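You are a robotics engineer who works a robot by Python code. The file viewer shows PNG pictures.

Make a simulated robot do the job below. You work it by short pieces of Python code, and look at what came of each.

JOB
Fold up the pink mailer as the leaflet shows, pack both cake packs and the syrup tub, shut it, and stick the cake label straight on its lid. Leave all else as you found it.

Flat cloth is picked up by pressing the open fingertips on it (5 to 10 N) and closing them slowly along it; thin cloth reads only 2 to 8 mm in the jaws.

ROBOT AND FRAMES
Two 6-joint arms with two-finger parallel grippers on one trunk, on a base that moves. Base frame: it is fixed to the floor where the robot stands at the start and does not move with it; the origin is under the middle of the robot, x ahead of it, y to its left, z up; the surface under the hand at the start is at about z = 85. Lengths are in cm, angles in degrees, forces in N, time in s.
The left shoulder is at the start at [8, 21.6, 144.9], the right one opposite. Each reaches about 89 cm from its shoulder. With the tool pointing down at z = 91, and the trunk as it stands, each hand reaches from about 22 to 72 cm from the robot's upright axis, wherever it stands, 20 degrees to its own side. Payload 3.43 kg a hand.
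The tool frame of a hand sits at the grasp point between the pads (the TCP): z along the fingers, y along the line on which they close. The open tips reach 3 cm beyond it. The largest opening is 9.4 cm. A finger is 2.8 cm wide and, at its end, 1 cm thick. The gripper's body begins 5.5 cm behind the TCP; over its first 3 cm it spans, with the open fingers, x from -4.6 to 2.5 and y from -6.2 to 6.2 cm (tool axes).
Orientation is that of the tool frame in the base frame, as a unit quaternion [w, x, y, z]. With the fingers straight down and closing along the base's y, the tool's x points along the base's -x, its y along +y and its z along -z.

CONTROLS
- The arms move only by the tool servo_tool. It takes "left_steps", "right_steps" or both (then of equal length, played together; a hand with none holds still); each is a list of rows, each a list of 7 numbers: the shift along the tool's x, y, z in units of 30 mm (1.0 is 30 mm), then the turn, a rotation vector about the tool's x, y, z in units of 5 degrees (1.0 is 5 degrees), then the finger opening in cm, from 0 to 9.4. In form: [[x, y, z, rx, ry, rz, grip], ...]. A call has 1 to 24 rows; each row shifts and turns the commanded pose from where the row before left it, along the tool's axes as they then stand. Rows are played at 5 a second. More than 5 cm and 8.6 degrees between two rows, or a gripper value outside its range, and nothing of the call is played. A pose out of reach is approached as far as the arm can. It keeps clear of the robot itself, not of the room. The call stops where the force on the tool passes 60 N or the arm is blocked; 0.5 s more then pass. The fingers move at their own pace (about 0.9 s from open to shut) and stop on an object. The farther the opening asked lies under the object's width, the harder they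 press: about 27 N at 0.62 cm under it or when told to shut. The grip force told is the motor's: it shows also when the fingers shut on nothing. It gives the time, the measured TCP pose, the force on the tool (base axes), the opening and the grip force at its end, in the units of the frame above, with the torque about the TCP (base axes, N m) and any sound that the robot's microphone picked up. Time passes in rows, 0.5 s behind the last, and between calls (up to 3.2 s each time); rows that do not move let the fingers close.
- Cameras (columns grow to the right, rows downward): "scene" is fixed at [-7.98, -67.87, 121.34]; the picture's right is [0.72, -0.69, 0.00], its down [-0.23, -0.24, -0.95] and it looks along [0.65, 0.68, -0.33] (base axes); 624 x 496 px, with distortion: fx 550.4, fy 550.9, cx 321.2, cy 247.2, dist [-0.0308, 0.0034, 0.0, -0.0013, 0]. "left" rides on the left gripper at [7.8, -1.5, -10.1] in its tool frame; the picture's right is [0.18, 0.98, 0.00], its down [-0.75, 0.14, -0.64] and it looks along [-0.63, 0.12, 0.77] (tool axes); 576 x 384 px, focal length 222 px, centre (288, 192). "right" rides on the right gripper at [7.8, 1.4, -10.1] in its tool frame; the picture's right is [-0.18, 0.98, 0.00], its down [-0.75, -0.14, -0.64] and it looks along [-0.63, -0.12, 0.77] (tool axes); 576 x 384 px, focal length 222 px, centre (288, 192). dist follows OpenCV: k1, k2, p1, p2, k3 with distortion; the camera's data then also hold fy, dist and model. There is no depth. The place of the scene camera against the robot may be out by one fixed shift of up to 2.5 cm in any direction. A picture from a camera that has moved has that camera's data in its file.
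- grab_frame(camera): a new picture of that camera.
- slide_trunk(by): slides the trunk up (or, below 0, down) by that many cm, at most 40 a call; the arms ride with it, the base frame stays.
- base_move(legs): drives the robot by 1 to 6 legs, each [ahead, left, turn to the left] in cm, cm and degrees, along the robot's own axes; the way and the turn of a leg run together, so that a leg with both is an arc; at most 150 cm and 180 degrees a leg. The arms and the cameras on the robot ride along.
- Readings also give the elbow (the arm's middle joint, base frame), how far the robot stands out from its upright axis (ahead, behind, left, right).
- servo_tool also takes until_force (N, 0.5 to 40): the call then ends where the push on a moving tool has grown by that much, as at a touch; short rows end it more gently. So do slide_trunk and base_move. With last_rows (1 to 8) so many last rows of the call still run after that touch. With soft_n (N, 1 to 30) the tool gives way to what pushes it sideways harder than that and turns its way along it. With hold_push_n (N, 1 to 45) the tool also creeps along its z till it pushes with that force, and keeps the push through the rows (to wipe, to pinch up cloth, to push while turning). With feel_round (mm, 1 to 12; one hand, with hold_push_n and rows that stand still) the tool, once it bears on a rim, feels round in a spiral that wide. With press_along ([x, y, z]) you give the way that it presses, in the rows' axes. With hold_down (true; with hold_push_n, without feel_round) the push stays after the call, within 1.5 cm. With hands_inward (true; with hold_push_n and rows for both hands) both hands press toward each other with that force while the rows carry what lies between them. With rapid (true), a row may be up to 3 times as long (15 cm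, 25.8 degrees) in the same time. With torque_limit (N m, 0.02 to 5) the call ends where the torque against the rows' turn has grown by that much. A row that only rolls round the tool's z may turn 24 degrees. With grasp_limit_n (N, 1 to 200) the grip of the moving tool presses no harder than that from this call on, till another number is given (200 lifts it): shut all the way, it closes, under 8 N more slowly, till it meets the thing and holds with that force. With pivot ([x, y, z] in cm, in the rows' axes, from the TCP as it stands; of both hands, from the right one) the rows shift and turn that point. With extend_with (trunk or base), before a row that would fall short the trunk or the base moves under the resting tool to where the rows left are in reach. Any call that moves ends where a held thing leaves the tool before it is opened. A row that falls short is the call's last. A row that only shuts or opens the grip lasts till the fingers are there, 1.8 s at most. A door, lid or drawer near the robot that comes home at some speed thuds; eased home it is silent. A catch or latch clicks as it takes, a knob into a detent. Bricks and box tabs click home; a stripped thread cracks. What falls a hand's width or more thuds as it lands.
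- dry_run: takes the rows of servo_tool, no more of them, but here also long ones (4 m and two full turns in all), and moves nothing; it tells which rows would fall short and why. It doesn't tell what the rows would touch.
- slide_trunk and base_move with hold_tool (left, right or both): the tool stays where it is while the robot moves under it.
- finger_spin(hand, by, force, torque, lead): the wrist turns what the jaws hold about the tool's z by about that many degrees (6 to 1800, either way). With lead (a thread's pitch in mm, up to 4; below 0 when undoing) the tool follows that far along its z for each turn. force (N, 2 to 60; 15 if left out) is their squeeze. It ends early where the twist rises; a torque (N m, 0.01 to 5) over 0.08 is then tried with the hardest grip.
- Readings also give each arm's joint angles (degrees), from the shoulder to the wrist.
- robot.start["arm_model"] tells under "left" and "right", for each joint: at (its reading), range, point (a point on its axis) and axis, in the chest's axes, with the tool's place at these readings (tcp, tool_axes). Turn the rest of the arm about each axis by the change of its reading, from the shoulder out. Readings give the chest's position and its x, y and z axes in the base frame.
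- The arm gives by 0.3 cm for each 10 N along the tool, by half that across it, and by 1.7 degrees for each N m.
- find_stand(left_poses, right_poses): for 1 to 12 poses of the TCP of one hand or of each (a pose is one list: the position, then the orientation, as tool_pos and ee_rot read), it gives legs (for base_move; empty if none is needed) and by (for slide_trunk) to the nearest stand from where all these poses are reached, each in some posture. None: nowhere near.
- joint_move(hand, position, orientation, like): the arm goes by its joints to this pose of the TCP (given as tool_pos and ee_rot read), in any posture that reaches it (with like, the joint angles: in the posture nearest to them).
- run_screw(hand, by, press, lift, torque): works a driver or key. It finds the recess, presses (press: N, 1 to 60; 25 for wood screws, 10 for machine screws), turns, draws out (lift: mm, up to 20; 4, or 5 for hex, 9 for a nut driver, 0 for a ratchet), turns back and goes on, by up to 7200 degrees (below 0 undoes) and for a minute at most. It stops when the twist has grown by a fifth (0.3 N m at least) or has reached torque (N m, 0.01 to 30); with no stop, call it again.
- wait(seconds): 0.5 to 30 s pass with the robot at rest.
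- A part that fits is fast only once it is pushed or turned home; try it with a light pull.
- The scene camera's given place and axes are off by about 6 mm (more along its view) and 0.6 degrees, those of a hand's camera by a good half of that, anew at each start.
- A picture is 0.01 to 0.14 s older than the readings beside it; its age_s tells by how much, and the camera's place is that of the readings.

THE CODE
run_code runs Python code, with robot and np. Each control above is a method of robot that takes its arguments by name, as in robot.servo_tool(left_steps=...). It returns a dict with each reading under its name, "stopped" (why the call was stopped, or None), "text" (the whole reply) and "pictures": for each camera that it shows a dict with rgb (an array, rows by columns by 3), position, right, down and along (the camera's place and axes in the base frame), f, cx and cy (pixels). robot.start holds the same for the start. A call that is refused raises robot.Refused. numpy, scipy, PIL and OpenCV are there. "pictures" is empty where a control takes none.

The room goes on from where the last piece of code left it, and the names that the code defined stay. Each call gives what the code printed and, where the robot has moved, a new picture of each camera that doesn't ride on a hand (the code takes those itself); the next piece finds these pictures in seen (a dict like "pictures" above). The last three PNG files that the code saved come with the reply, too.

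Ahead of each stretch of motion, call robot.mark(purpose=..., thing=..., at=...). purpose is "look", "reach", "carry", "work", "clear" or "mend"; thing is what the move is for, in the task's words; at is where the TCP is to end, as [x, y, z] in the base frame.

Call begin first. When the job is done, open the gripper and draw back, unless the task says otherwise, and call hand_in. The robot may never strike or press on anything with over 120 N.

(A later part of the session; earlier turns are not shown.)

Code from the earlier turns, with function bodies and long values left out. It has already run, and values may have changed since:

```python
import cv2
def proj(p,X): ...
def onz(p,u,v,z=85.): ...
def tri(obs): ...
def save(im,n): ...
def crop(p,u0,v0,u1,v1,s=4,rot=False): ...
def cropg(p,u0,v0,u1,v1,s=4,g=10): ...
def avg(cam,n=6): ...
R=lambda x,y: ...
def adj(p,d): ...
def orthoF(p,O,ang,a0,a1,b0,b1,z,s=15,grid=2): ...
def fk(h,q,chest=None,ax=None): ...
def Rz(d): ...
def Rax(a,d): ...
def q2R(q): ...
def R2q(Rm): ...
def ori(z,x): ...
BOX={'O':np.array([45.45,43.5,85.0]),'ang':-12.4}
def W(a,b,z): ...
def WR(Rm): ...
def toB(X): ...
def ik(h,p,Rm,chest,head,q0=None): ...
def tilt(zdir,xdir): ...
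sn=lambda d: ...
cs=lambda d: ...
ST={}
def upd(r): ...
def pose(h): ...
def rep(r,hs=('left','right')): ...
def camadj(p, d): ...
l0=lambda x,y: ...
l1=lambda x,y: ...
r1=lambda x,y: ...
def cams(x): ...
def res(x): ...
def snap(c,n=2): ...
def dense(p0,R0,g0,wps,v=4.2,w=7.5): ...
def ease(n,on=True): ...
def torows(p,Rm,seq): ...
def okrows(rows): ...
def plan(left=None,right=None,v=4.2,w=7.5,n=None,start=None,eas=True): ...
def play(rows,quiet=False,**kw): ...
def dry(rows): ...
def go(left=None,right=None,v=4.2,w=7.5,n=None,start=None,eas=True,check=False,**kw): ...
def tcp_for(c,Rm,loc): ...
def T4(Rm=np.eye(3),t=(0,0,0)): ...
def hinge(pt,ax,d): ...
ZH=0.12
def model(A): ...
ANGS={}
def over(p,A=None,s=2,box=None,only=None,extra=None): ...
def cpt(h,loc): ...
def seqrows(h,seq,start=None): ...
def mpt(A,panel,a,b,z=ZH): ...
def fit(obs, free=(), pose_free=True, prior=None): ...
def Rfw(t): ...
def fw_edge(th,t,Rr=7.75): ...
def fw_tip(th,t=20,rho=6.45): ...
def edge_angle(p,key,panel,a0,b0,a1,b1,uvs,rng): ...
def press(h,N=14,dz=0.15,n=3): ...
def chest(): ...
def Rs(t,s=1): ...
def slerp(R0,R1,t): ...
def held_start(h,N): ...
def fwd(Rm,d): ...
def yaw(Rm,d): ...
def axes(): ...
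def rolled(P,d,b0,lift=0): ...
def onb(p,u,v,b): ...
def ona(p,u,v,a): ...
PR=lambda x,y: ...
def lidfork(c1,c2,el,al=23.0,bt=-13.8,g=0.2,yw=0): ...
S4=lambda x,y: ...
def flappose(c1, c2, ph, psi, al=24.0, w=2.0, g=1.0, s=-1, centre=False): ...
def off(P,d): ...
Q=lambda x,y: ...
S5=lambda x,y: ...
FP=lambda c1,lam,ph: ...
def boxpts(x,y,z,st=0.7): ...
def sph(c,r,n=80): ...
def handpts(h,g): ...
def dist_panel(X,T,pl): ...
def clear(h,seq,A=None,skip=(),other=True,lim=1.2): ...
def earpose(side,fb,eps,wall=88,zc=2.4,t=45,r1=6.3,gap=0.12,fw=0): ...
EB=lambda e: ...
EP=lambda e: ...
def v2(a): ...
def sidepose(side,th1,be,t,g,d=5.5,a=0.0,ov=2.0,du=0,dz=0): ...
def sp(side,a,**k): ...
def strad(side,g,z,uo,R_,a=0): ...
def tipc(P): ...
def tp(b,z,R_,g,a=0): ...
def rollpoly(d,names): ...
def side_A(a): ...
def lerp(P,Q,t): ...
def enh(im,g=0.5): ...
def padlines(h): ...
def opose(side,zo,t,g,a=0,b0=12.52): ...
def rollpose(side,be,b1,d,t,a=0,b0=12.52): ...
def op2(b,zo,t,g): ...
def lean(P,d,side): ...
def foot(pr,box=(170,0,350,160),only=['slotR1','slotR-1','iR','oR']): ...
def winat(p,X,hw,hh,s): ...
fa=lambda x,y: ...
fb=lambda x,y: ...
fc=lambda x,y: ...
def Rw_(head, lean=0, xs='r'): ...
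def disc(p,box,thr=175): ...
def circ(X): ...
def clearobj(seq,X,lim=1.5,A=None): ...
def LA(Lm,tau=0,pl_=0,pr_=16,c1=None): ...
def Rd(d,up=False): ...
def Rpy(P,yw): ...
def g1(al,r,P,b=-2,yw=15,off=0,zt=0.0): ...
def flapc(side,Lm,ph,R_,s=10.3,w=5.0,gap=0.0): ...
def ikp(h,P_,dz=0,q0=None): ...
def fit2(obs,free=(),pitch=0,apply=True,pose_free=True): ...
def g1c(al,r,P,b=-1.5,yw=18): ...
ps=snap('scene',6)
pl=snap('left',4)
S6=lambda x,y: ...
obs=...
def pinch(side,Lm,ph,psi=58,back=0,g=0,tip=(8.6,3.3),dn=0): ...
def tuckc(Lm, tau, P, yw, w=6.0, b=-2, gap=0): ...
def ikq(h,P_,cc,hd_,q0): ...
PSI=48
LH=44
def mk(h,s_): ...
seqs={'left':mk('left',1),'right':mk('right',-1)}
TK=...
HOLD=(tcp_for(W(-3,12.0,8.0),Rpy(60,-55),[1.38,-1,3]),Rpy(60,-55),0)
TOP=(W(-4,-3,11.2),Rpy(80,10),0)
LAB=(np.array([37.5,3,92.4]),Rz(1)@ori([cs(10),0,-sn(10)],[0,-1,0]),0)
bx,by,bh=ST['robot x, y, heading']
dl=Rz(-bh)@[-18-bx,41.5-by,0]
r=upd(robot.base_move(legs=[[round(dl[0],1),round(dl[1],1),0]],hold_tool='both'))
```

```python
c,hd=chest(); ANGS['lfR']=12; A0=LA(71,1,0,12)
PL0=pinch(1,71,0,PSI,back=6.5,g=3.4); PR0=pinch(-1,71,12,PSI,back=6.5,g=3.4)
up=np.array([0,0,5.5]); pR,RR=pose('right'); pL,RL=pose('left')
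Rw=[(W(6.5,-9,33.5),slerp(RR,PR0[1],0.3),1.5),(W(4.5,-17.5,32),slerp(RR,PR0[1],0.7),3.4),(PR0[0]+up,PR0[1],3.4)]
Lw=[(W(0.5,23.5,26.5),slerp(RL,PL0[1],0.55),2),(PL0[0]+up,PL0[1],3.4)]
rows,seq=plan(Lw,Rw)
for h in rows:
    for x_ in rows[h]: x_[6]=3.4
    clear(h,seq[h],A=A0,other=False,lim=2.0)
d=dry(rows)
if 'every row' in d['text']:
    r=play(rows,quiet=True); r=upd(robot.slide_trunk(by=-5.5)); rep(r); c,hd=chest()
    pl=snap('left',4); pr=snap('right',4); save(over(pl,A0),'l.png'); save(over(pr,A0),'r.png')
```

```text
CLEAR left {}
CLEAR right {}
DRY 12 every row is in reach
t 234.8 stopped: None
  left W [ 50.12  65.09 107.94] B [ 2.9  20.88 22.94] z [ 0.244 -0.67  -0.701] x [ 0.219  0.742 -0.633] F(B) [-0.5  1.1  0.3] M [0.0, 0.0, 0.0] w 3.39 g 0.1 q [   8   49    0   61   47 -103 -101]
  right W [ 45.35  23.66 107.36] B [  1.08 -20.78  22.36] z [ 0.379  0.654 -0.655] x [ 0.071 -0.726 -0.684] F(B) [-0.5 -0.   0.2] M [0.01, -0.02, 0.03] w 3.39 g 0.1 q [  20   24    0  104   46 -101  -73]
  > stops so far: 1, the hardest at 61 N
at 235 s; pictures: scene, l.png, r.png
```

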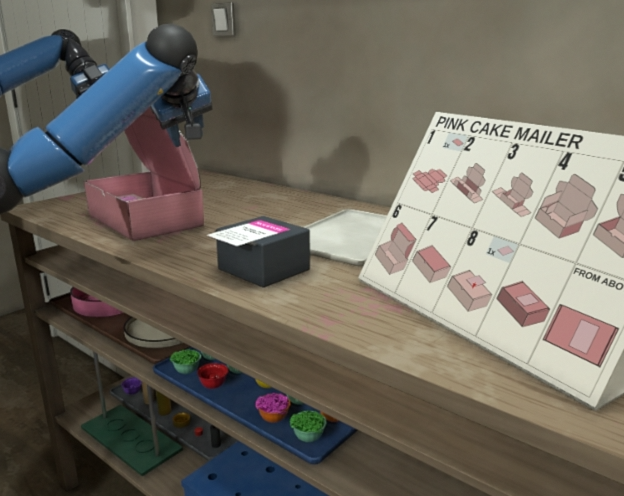

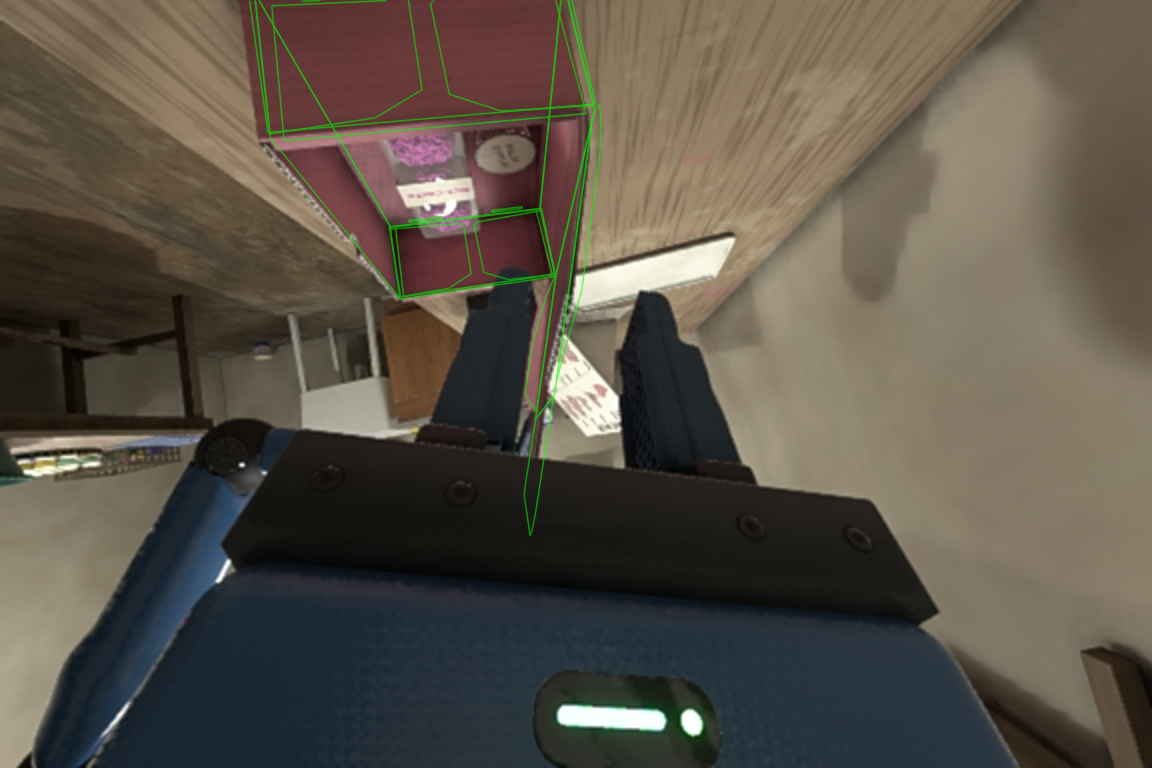

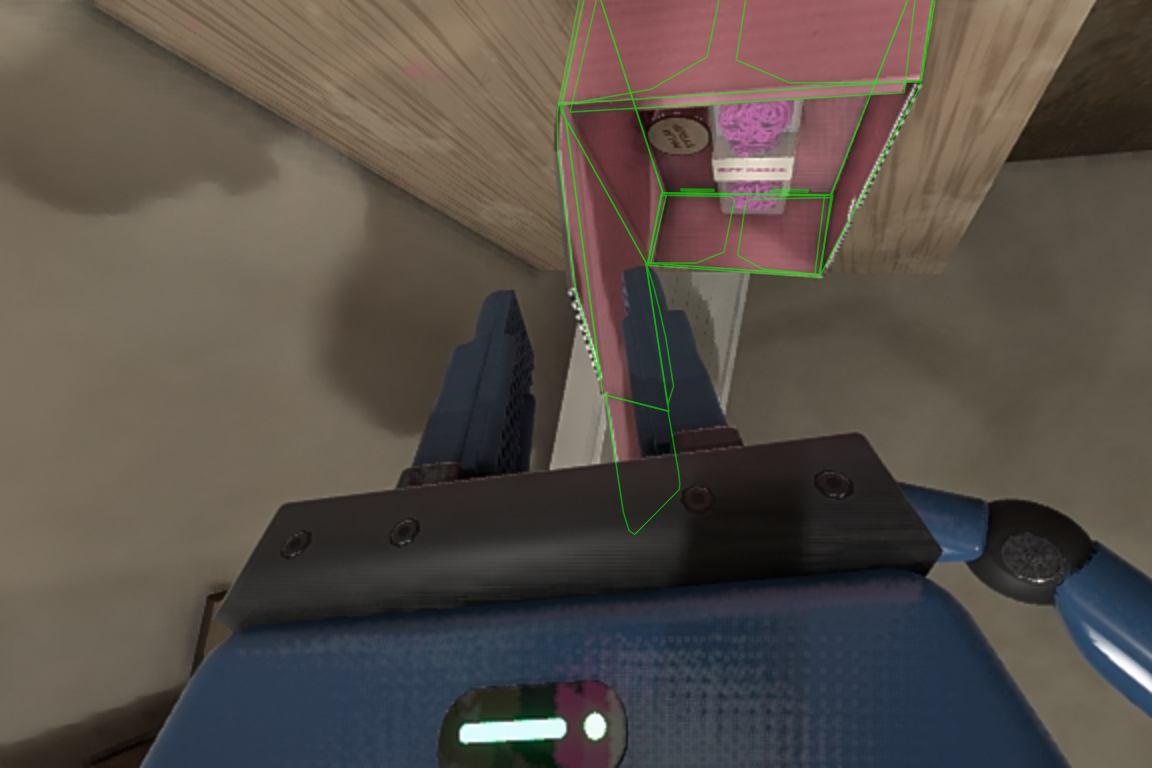

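```python
save(np.hstack([cropg(pl,115,50,155,90,12),cropg(pl,275,35,315,75,12)]),'a.png'); save(np.hstack([cropg(pr,260,35,300,75,12),cropg(pr,440,20,480,60,12)]),'b.png')
save(np.hstack([cropg(pl,255,125,305,215,10),cropg(pr,270,125,320,215,10)]),'c.png')
```

```text
at 235 s; pictures: a.png, b.png, c.png
```

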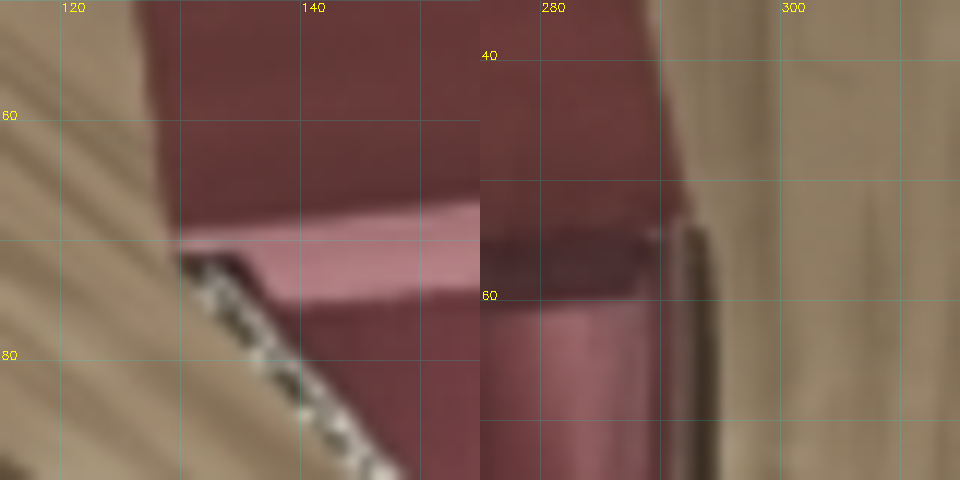

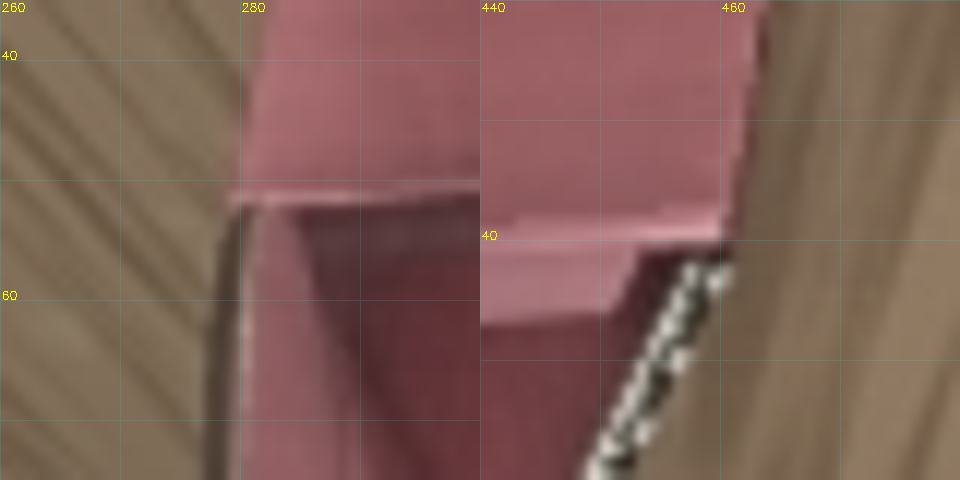

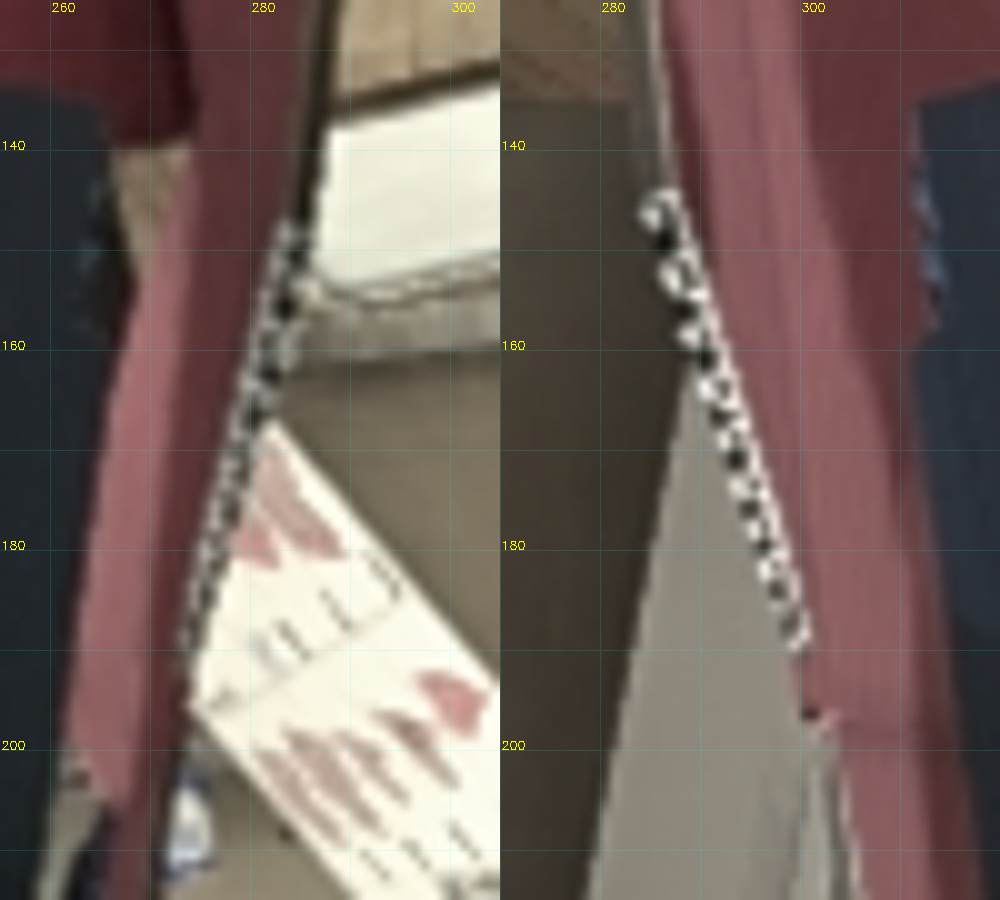

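```python
ps=snap('scene',4)
obs=[(pl,'oL',-8.05,20.2,129.5,69.7),(pl,'oL',8.05,20.2,293,54),(pl,'lfL',28.2,18.05,285,147.5),(pl,'lfL',30.6,11.28,274,190),(pl,'oR',-8.05,-20.2,198,150),
(pr,'oR',-8.05,-20.2,460.5,39),(pr,'oR',8.05,-20.2,279.3,51.5),(pr,'lfR',28.2,-18.05,286,144),(pr,'lfR',30.6,-11.28,300,190),(pr,'l',31.3,-11.28,301,196.5),(pr,'oL',-8.05,20.2,412,138.5),
(ps,'base',-8.0,-12.4,*S6(312,1022)),(ps,'base',8.05,-12.4,*S6(745,932))]
ANGS.update(l=20,lfL=0,lfR=12,t=1); x=fit2(obs,free=('l','lfL','lfR'))
L0=180-ANGS['b']-ANGS['l']; pL0=ANGS['lfL']; pR0=ANGS['lfR']
print(mpt(ANGS,'b',15.85,0))
```

```text
shift(B) [-0.24 -0.13  0.  ] dang 1.09 pitch 0.0 {'l': 20.0, 'lfL': -1.4, 'lfR': 12.1} Lambda 71.0 
res [ 0.7 -1.2  0.2 -2.   0.1 -0.9 -0.3  1.1  2.7 -0.2  1.4 -1.6 -0.1  0.6
  0.1  0.6  0.1  0.  -0.   0.4  0.1 -0.4  0.9  0.7  0.2  0.2]
[8.03874663 0.         8.06878918]
at 235 s; pictures: none, as the robot has not moved
```

```python
PL1=pinch(1,L0,pL0,PSI,g=3.4); PR1=pinch(-1,L0,pR0,PSI,g=3.4)
rows,seq=plan([pinch(1,L0,pL0,PSI,back=4.5,g=3.4),PL1],[pinch(-1,L0,pR0,PSI,back=4.5,g=3.4),PR1],v=2.5)
for h in rows: rows[h]=rows[h]+[[0,0,0,0,0,0,0.0]]
robot.mark(purpose='reach',thing='pink mailer lid side flaps',at=list(PR1[0].round(1)))
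r=play(rows,grasp_limit_n=200)
ts=np.array([0.03,0.08,0.14,0.21,0.28,0.35,0.42,0.49,0.56,0.63,0.70,0.77,0.84,0.91,0.97,1.0])
Ls=[L0+(75-L0)*min(1,t/0.35) for t in ts]
sL=[pinch(1,L_,pL0+(96-pL0)*t,PSI) for t,L_ in zip(ts,Ls)]; sR=[pinch(-1,L_,pR0+(96-pR0)*t,PSI) for t,L_ in zip(ts,Ls)]
rowsF={'left':seqrows('left',sL,start=PL1[:2]),'right':seqrows('right',sR,start=PR1[:2])}; d=dry(rowsF)
pl=snap('left',2); pr=snap('right',2); save(over(pl),'l.png'); save(over(pr),'r.png')
```

```text
t 237.0 stopped: None
  left W [ 51.08  60.72 103.22] B [ 4.72 16.63 18.22] z [ 0.225 -0.666 -0.712] x [ 0.229  0.746 -0.625] F(B) [-0.1  1.  -0.5] M [-0.05, 0.08, -0.04] w 0.65 g 27.3 q [   3   47    0   57   45  -96 -103]
  right W [ 48.    27.78 102.89] B [  3.35 -16.42  17.89] z [ 0.372  0.649 -0.663] x [ 0.067 -0.731 -0.679] F(B) [-0.8 -0.4 -0.3] M [0.06, 0.03, 0.05] w 0.65 g 27.1 q [ 14  25   0  95  43 -93 -77]
  > left joints allow a turn about the tool's z of: [60.0, -270.0]
  > right joints allow a turn about the tool's z of: [250.0, -90.0]
  > stops so far: 1, the hardest at 61 N
DRY 16 every row is in reach
at 237 s; pictures: scene, l.png, r.png
```

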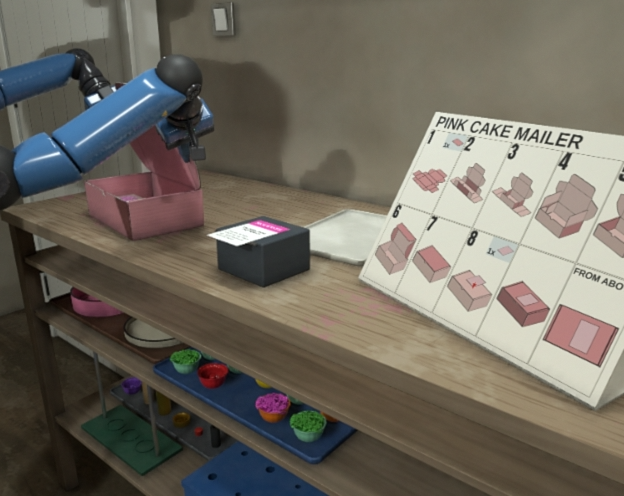

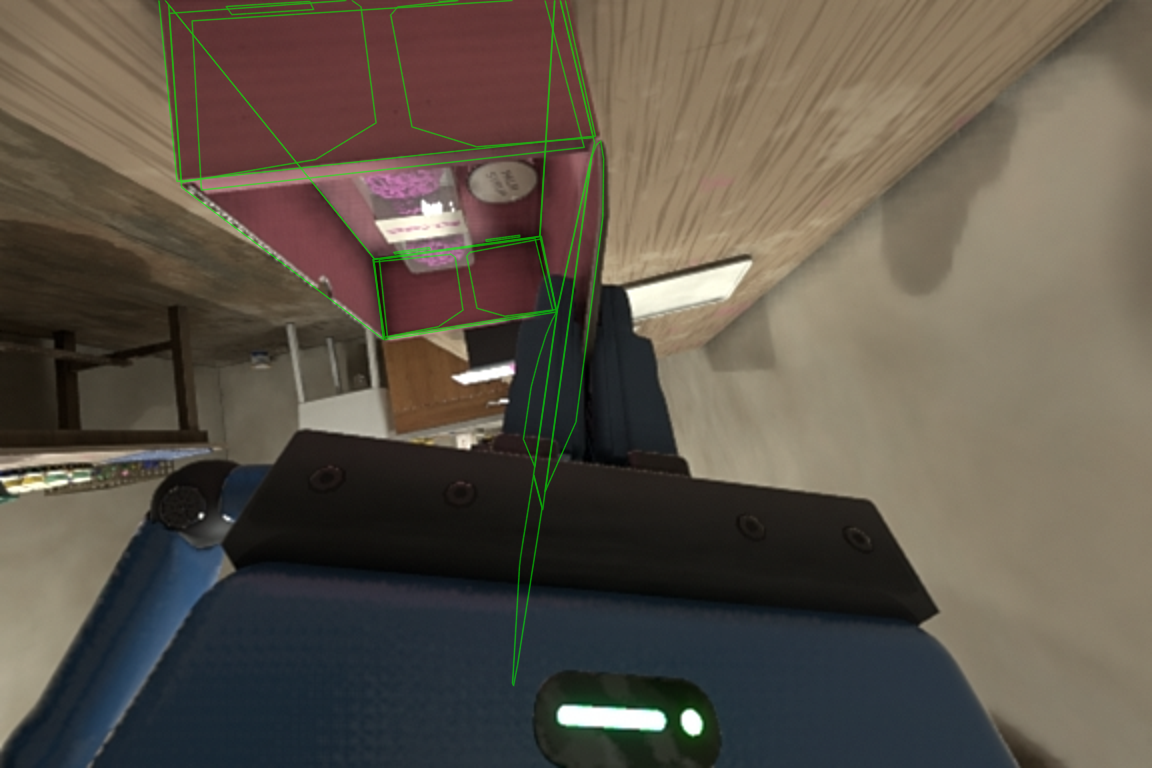

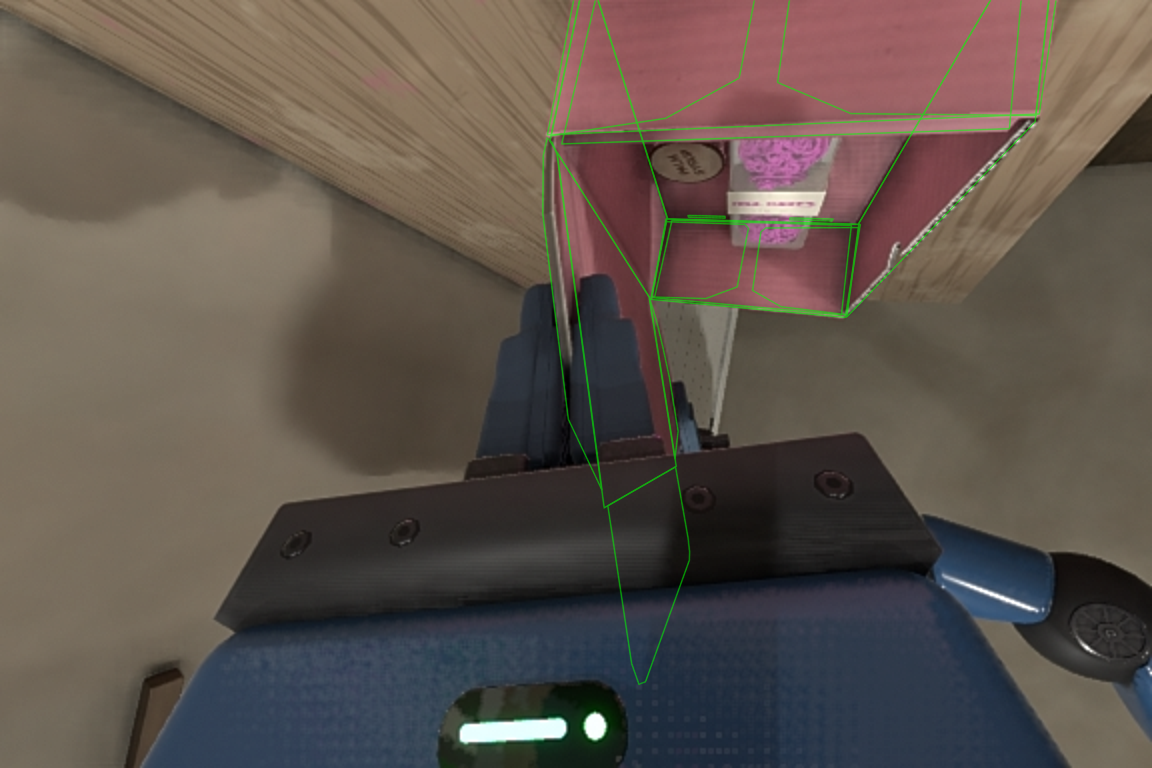

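```python
robot.mark(purpose='work',thing='side flaps of the lid',at=list(map(float,sL[-1][0])))
r=play(rowsF,until_force=25)
A=LA(75,1,96,96)
pS=snap('scene'); pl_=snap('left'); pr_=snap('right')
save(over(pS,A,2,only=['l','t','lfL','lfR','f','oL','oR']),'s.png')
save(np.vstack([over(pl_,A,1.5,only=['l','t','lfL','lfR','f','oL','oR']),over(pr_,A,1.5,only=['l','t','lfL','lfR','f','oL','oR'])]),'h.png')
```

```text
t 241.1 stopped: None
  left W [ 46.36  55.13 102.08] B [ 0.3  10.81 17.08] z [ 0.834  0.069 -0.547] x [-0.543 -0.071 -0.837] F(B) [1.  0.2 0.5] M [0.05, 0.09, -0.11] w 0.65 g 27.1 q [-20  16   0 103 -14 -63  16]
  right W [ 45.05  33.62 102.05] B [  0.11 -10.74  17.05] z [ 0.833 -0.066 -0.549] x [-0.545  0.069 -0.836] F(B) [-0.4  0.3  0.3] M [0.01, -0.08, 0.11] w 0.65 g 27.1 q [-16   9   0 112 -26 -70  29]
  > left joints allow a turn about the tool's z of: [180.0, -150.0]
  > right joints allow a turn about the tool's z of: [140.0, -200.0]
  > stops so far: 1, the hardest at 61 N
at 241 s; pictures: scene, s.png, h.png
```

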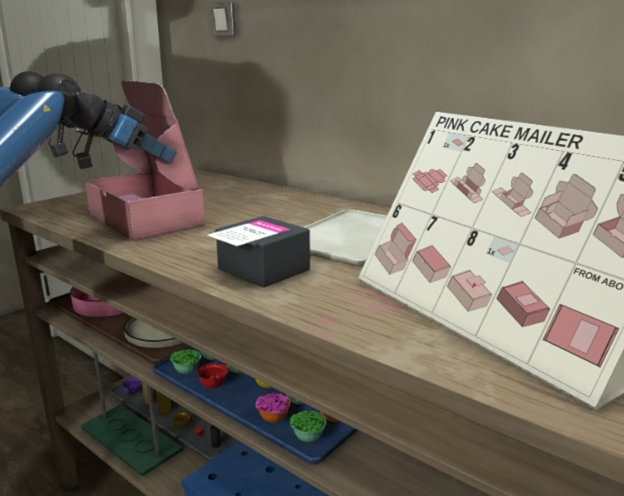

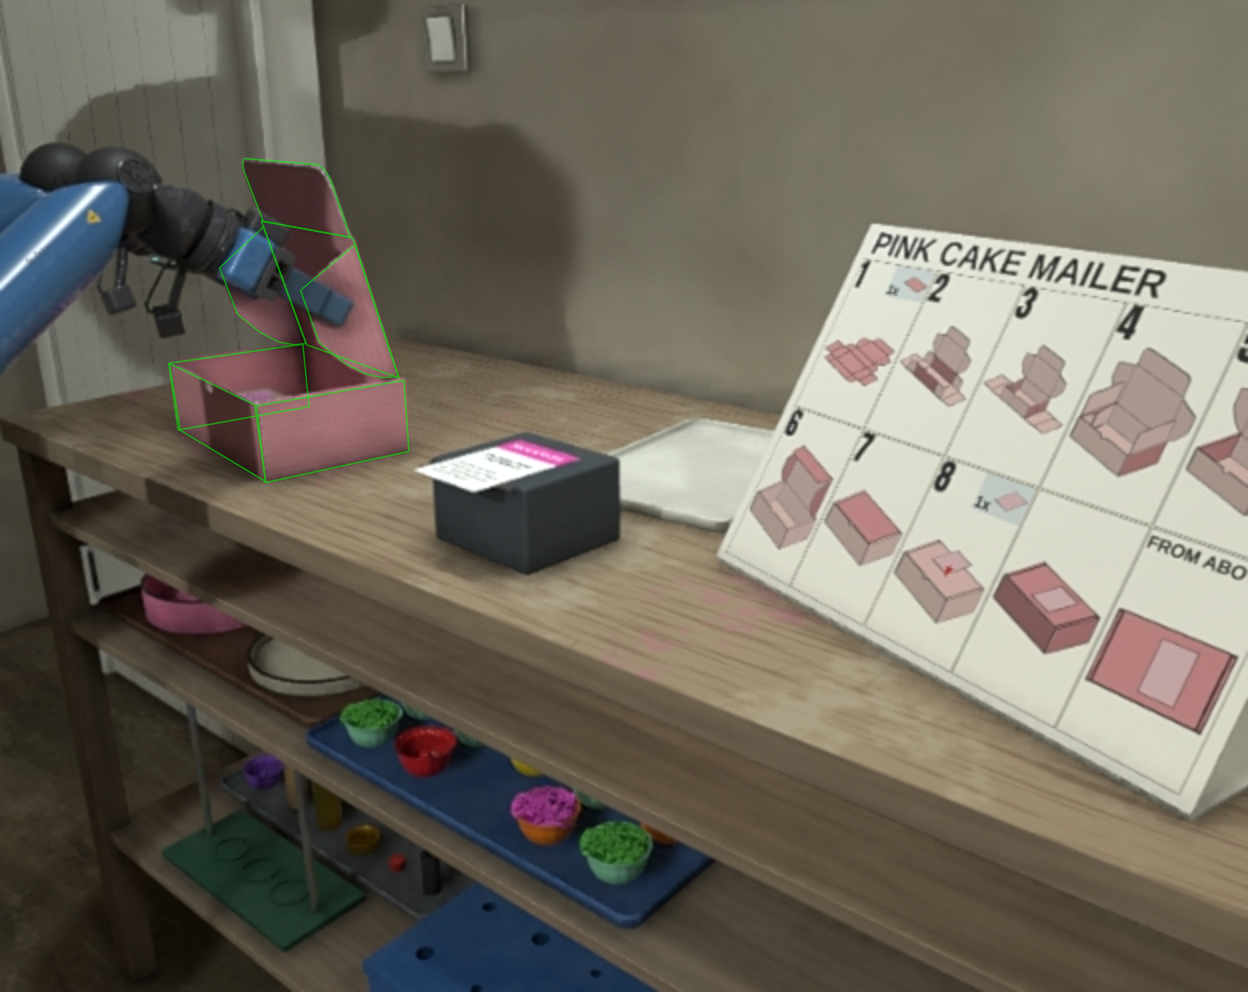

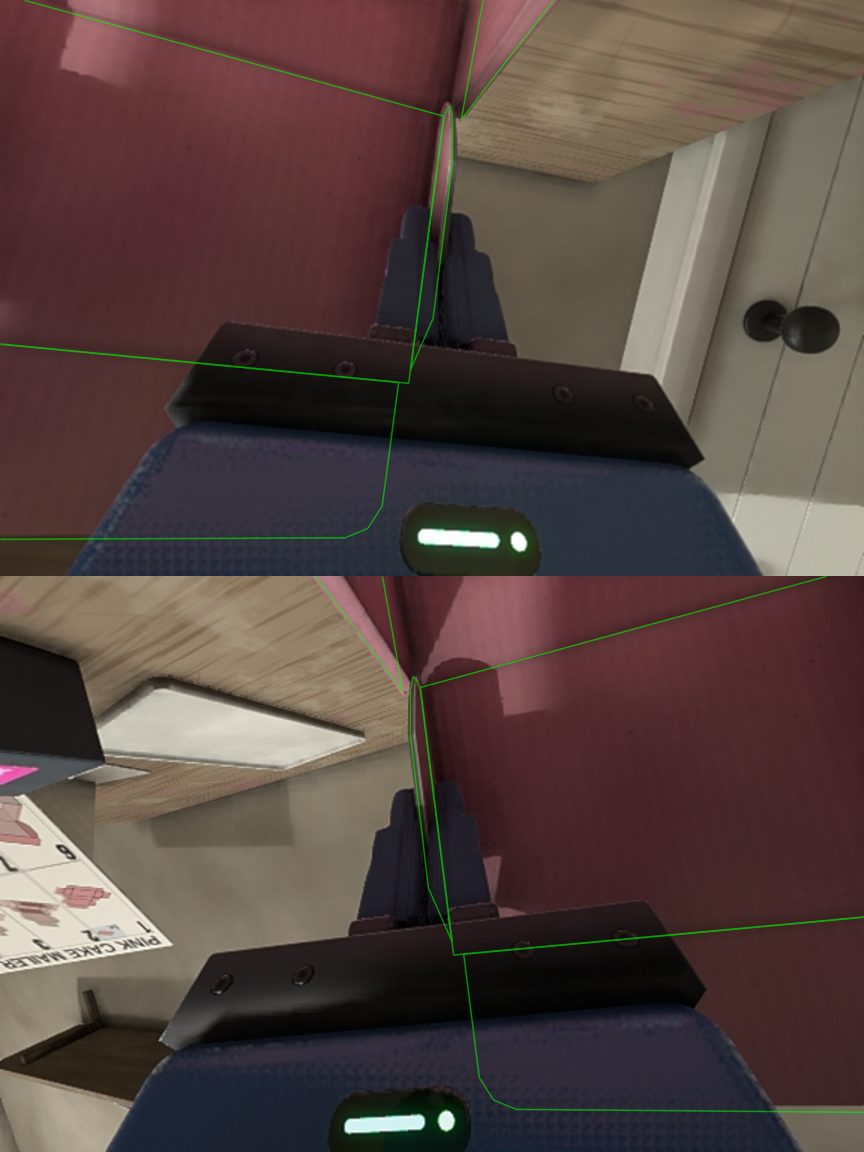

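```python
save(np.hstack([enh(crop(pl_,250,0,380,170,4)),enh(crop(pr_,200,0,330,170,4))]),'h.png')
save(enh(crop(pS,70,70,220,250,6)),'s.png')
Ls=np.linspace(75,44,8)[1:]
sL2=[pinch(1,L,96,PSI) for L in Ls]; sR2=[pinch(-1,L,96,PSI) for L in Ls]
print(toB(sL[-1][0]),toB(pose('left')[0]),toB(sR[-1][0]),toB(pose('right')[0]))
clear('left',sL2,A=lambda i:LA(Ls[i],1,96,96),other=sR2,lim=2.5)
clear('right',sR2,A=lambda i:LA(Ls[i],1,96,96),other=sL2,lim=2.5)
```

```text
[ 0.13741967 10.72522649 17.16309056] [ 0.29961703 10.80660281 17.08      ] [  0.13741967 -10.72522649  17.16309056] [  0.10515075 -10.74237356  17.05      ]
CLEAR left {('fing', 'l'): (2.16, 6), ('fing', 'lfL'): (0.0, 0), ('fing', 'f'): (2.35, 6), ('fing', 'oL'): (2.21, 6), ('fing', 'iL'): (2.27, 6), ('body', 'f'): (1.62, 6), ('body', 'feL'): (1.79, 6), ('body', 'oL'): (1.68, 6), ('body', 'iL'): (1.96, 6), ('cam', 'table'): (1.68, 6)}
CLEAR right {('fing', 'l'): (2.16, 6), ('fing', 'lfR'): (0.0, 0), ('fing', 'f'): (2.35, 6), ('fing', 'oR'): (2.21, 6), ('fing', 'iR'): (2.27, 6), ('body', 'f'): (1.62, 6), ('body', 'feR'): (1.79, 6), ('body', 'oR'): (1.68, 6), ('body', 'iR'): (1.96, 6), ('cam', 'table'): (1.69, 6)}
at 241 s; pictures: h.png, s.png
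```

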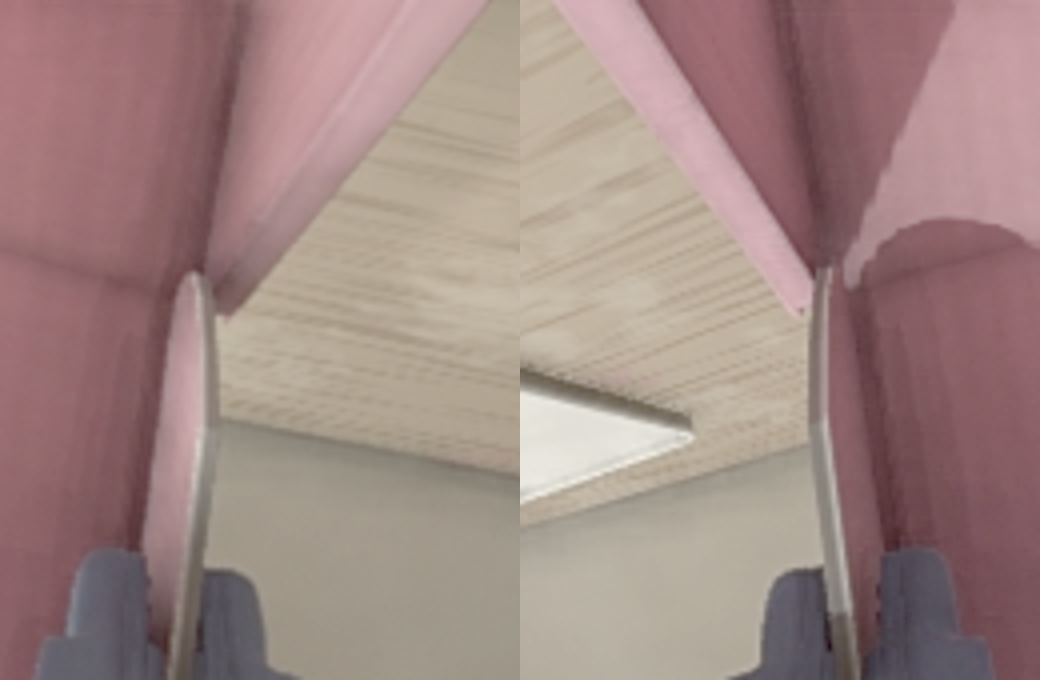

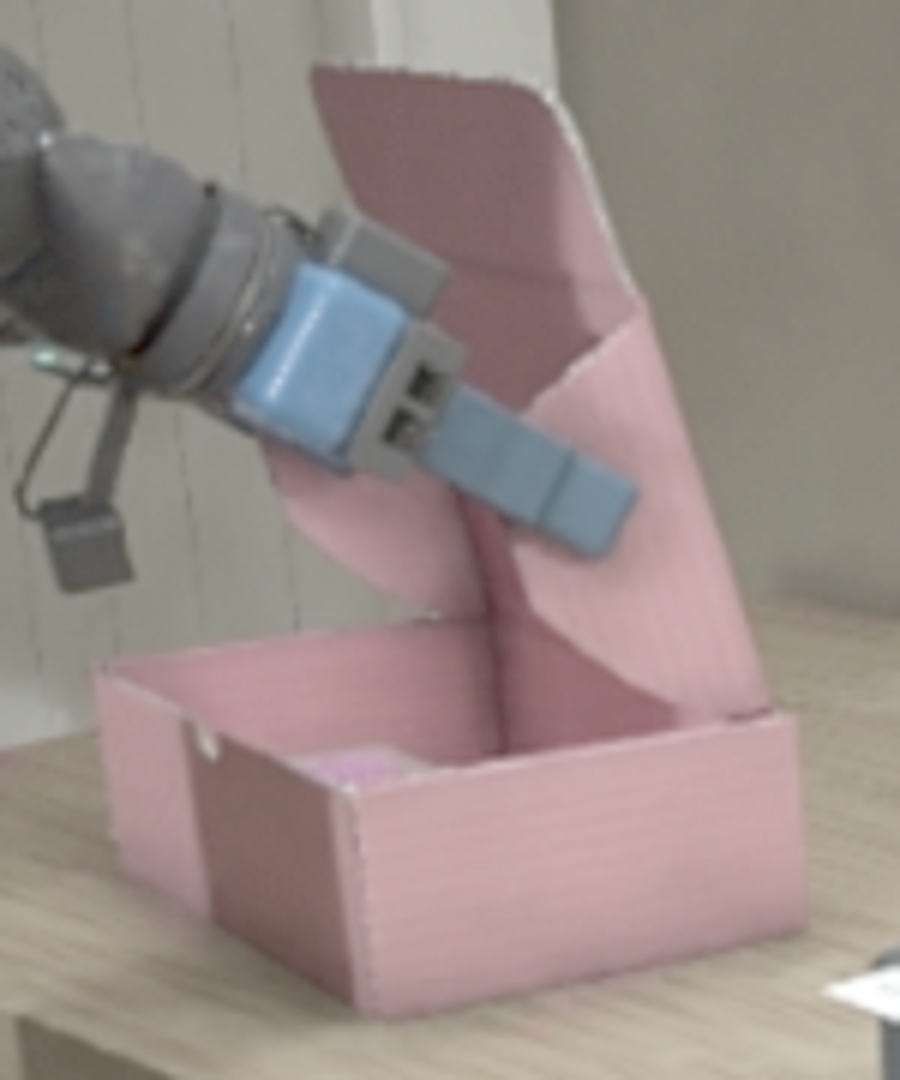

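```python
im=crop(pS,0,50,230,260,4).copy()
for h in ('right',):
    p,Rm=pose(h)
    for part,X in handpts(h,0.65).items():
        uv=(proj(pS,X@Rm.T+p)-(0,50))*4
        for u,v in uv: cv2.circle(im,(int(u),int(v)),1,(0,255,0) if part!='cam' else (255,255,0),-1)
save(im,'s.png')
rowsL={'left':seqrows('left',sL2),'right':seqrows('right',sR2)}
dry(rowsL)
for h,s in(('left',sL2),('right',sR2)):
    p,Rm,_=s[-1]; X=handpts(h,0.65)['cam']@Rm.T+p; print(h,X.min(0),X.max(0))
```

```text
DRY 7 every row is in reach
left [27.58532357 50.6568667  86.68376231] [33.45227644 55.20641728 94.29434263]
right [26.64976678 35.00518103 86.68918767] [32.61367569 39.57816368 94.27912977]
at 241 s; pictures: scene, s.png
```

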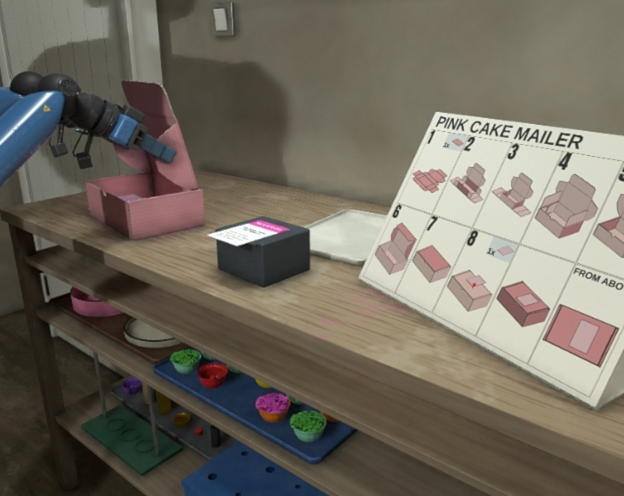

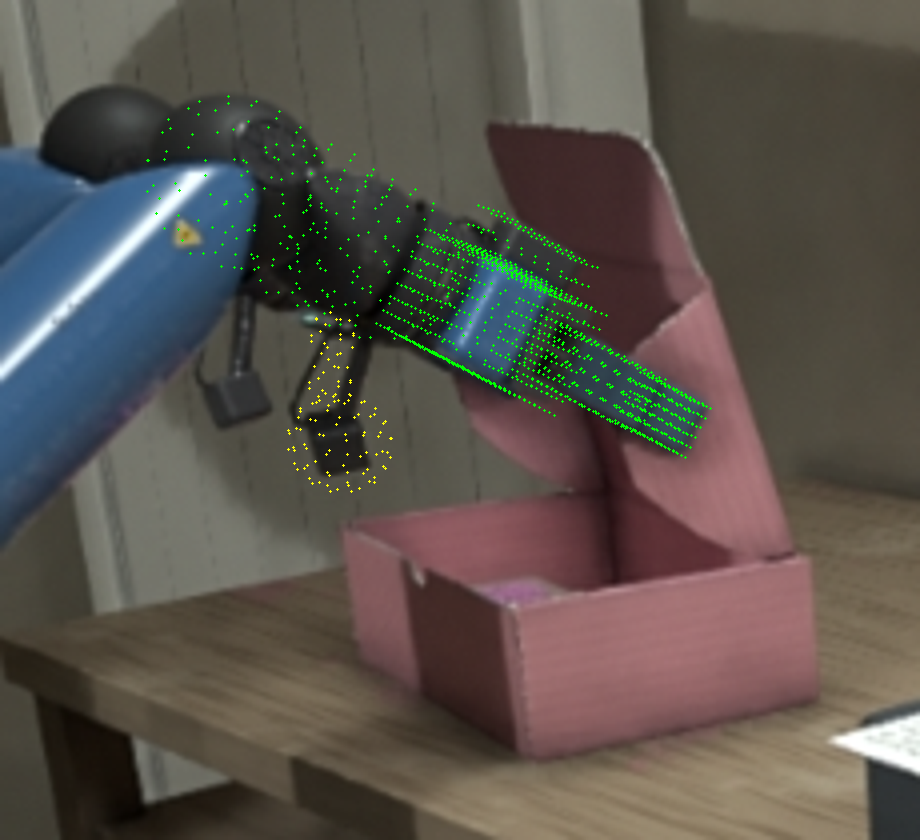

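```python
robot.mark(purpose='work',thing='lid of the mailer',at=list(map(float,sL2[-1][0])))
r=play(rowsL,until_force=15)
A=LA(44,1,96,96)
pS=snap('scene'); pl_=snap('left'); pr_=snap('right')
save(over(pS,A,5,box=(20,70,240,260),only=['l','t','lfL','lfR','f','oL','oR']),'s.png')
save(np.vstack([over(pl_,A,1.5,only=['l','t','lfL','lfR','f','oL','oR']),over(pr_,A,1.5,only=['l','t','lfL','lfR','f','oL','oR'])]),'h.png')
```

```text
t 244.2 stopped: None
  left W [42.51 55.14 96.91] B [-3.55 10.62 11.91] z [ 0.997  0.07  -0.042] x [-0.036 -0.079 -0.996] F(B) [ 0.3 -1.   0.1] M [0.13, 0.32, -0.01] w 0.65 g 27.1 q [-22   1   0  93 -69 -17  73]
  right W [41.44 33.91 96.83] B [ -3.52 -10.64  11.83] z [ 0.997 -0.068 -0.039] x [-0.033  0.077 -0.997] F(B) [0.7 1.2 1.1] M [-0.16, -0.24, 0.08] w 0.65 g 26.9 q [-21  -5   0  99 -80 -35  84]
  > left joints allow a turn about the tool's z of: [250.0, -100.0]
  > right joints allow a turn about the tool's z of: [80.0, -250.0]
  > stops so far: 1, the hardest at 61 N
at 244 s; pictures: scene, s.png, h.png
```

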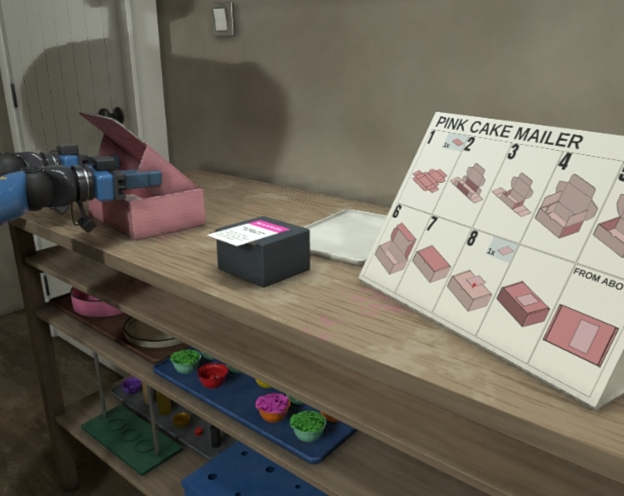

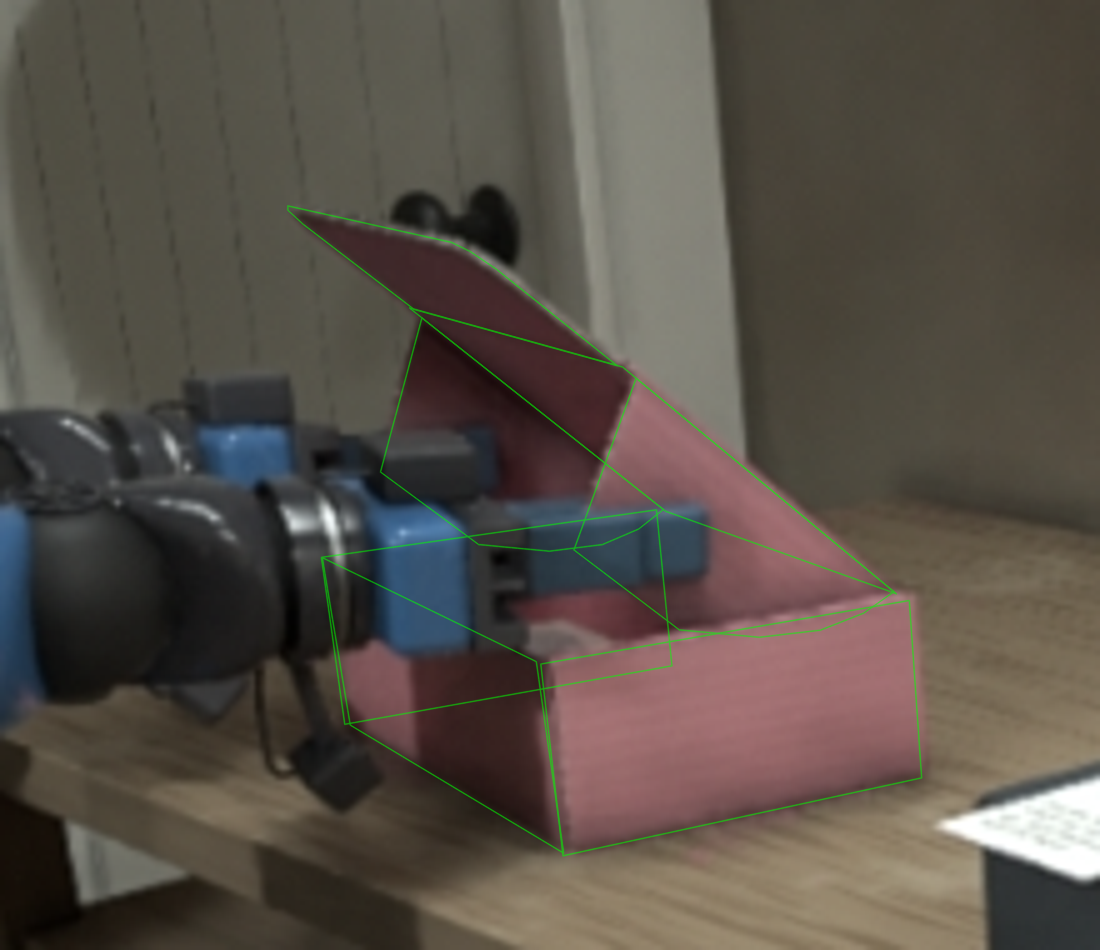

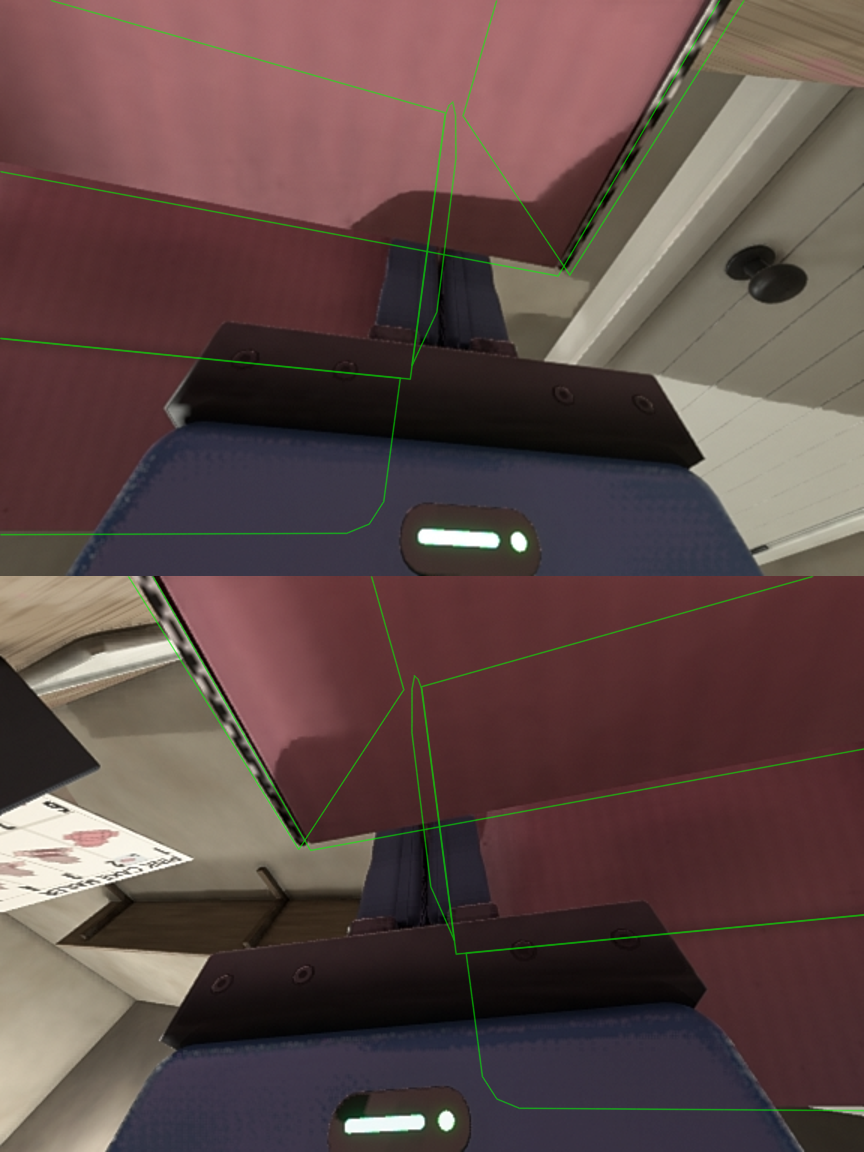

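```python
A44=LA(44,1,96,90)
def tipat(a,b,z,P,yw,g=0,k=(0,0,3)):
    R_=Rpy(P,yw); return (tcp_for(W(a,b,z),R_,list(k)),R_,g)
for b in (-2,1,3):
    taus=np.linspace(1,52,8)
    s=[tuckc(44,t,55-6*t/52,25,w=6.6-0.7*t/52,b=b) for t in taus]
    print('b',b); clear('right',s,A=lambda i:LA(44,taus[i],96,90),lim=2.5)
    print(ikp('right',s[0]),ikp('right',s[-1]))
```

```text
b -2
CLEAR right {('fing', 't'): (0.11, 7)}
(array([ -18,   23,    0,  124,   -2, -112,    2]), np.float64(0.0), array([  8.,  29., 104.])) (array([-23,  11,   0, 126,  -5, -97,   5]), np.float64(0.0), array([  2.,  26., 101.]))
b 1
CLEAR right {('fing', 't'): (0.11, 7), ('fing', 'hand'): (1.8, 7)}
(array([ -22,   24,    0,  121,   -4, -111,    4]), np.float64(0.0), array([  8.,  30., 104.])) (array([-26,  14,   0, 123,  -7, -96,   8]), np.float64(0.0), array([  2.,  28., 101.]))
b 3
CLEAR right {('fing', 't'): (0.11, 7), ('fing', 'hand'): (1.38, 7)}
(array([ -24,   26,    0,  119,   -6, -110,    6]), np.float64(0.0), array([  9.,  31., 105.])) (array([-29,  15,   0, 120,  -9, -95,  10]), np.float64(0.0), array([  3.,  29., 102.]))
at 244 s; pictures: none, as the robot has not moved
```

```python
try: print(c,hd)
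except Exception as e: print(e)
print(chest())
T0=tuckc(44,1,54,25,w=6.5,b=1,gap=0.5)
print(toB(T0[0]+T0[1]@[0,0,3]))
o1=pinch(-1,44,94,PSI,back=0,g=2.0)
o2=pinch(-1,44,93,PSI,back=4.5,g=2.0)
wps=[o2,tipat(-9.5,-8.5,15.5,18,5,1.0),tipat(-11.0,-3.5,22.0,40,17,0),tipat(-9.3,-0.3,25.3,52,24,0),T0]
rows,seq=plan(right=wps,start={'right':o1[:2]})
r0=seqrows('right',[o1,o1])
# keep the opening while drawing back
for i,rw in enumerate(rows['right']):
    d=np.linalg.norm(seq['right'][i][0]-o1[0])
    if d<5.5: rw[6]=2.0; seq['right'][i]=(*seq['right'][i][:2],2.0)
print([round(x[6],2) for x in rows['right']])
rowsR={'right':r0+rows['right']}
clear('right',seq['right'],A=A44,lim=2.0); dry(rowsR)
for s in seq['right']: print(toB(s[0]+s[1]@[0,0,3]).round(1), ikp('right',s)[:2])
```

```text
[-18.22  41.61 135.67] 6.909675803255896
(array([-18.25,  41.66, 135.57]), np.float64(6.909675803255896))
[-5.97837369  0.5655216  24.49151975]
[2.0, 1.82, 1.4, 0.99, 0.7, 0.41, 0.12, 0.0, 0.0, 0.0, 0.0]
CLEAR right {('fing', 'lfR'): (0.65, 1), ('cam', 'table'): (1.64, 0), ('fing', 't'): (0.44, 9)}
DRY 13 every row is in reach
[ -3.  -11.1  11.7] (array([-22,  -9,   0, 102, -81, -35,  83]), np.float64(0.0))
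[ -6.1 -10.7  12. ] (array([-25, -13,   0, 109, -74, -37,  75]), np.float64(0.0))
[-8.3 -9.7 13.6] (array([-27, -15,   0, 118, -56, -42,  56]), np.float64(0.0))
[-9.5 -8.5 15.5] (array([-28, -14,   0, 126, -41, -51,  40]), np.float64(0.0))
[-10.   -7.1  17.3] (array([-27, -11,   0, 131, -30, -61,  28]), np.float64(0.0))
[-10.5  -5.7  19.3] (array([-27,  -6,   0, 135, -22, -74,  19]), np.float64(0.0))
[-10.9  -4.1  21.2] (array([-26,   1,   0, 136, -16, -87,  14]), np.float64(0.0))
[-10.9  -2.5  23.3] (array([ -26,    9,    0,  136,  -12, -100,    9]), np.float64(0.0))
[-9.8 -0.7 25.2] (array([ -25,   19,    0,  131,   -8, -110,    6]), np.float64(0.0))
[-7.8  0.2 25. ] (array([ -23,   23,    0,  125,   -5, -112,    5]), np.float64(0.0))
[-6.   0.6 24.5] (array([ -22,   25,    0,  121,   -4, -110,    4]), np.float64(0.0))
at 244 s; pictures: scene
```

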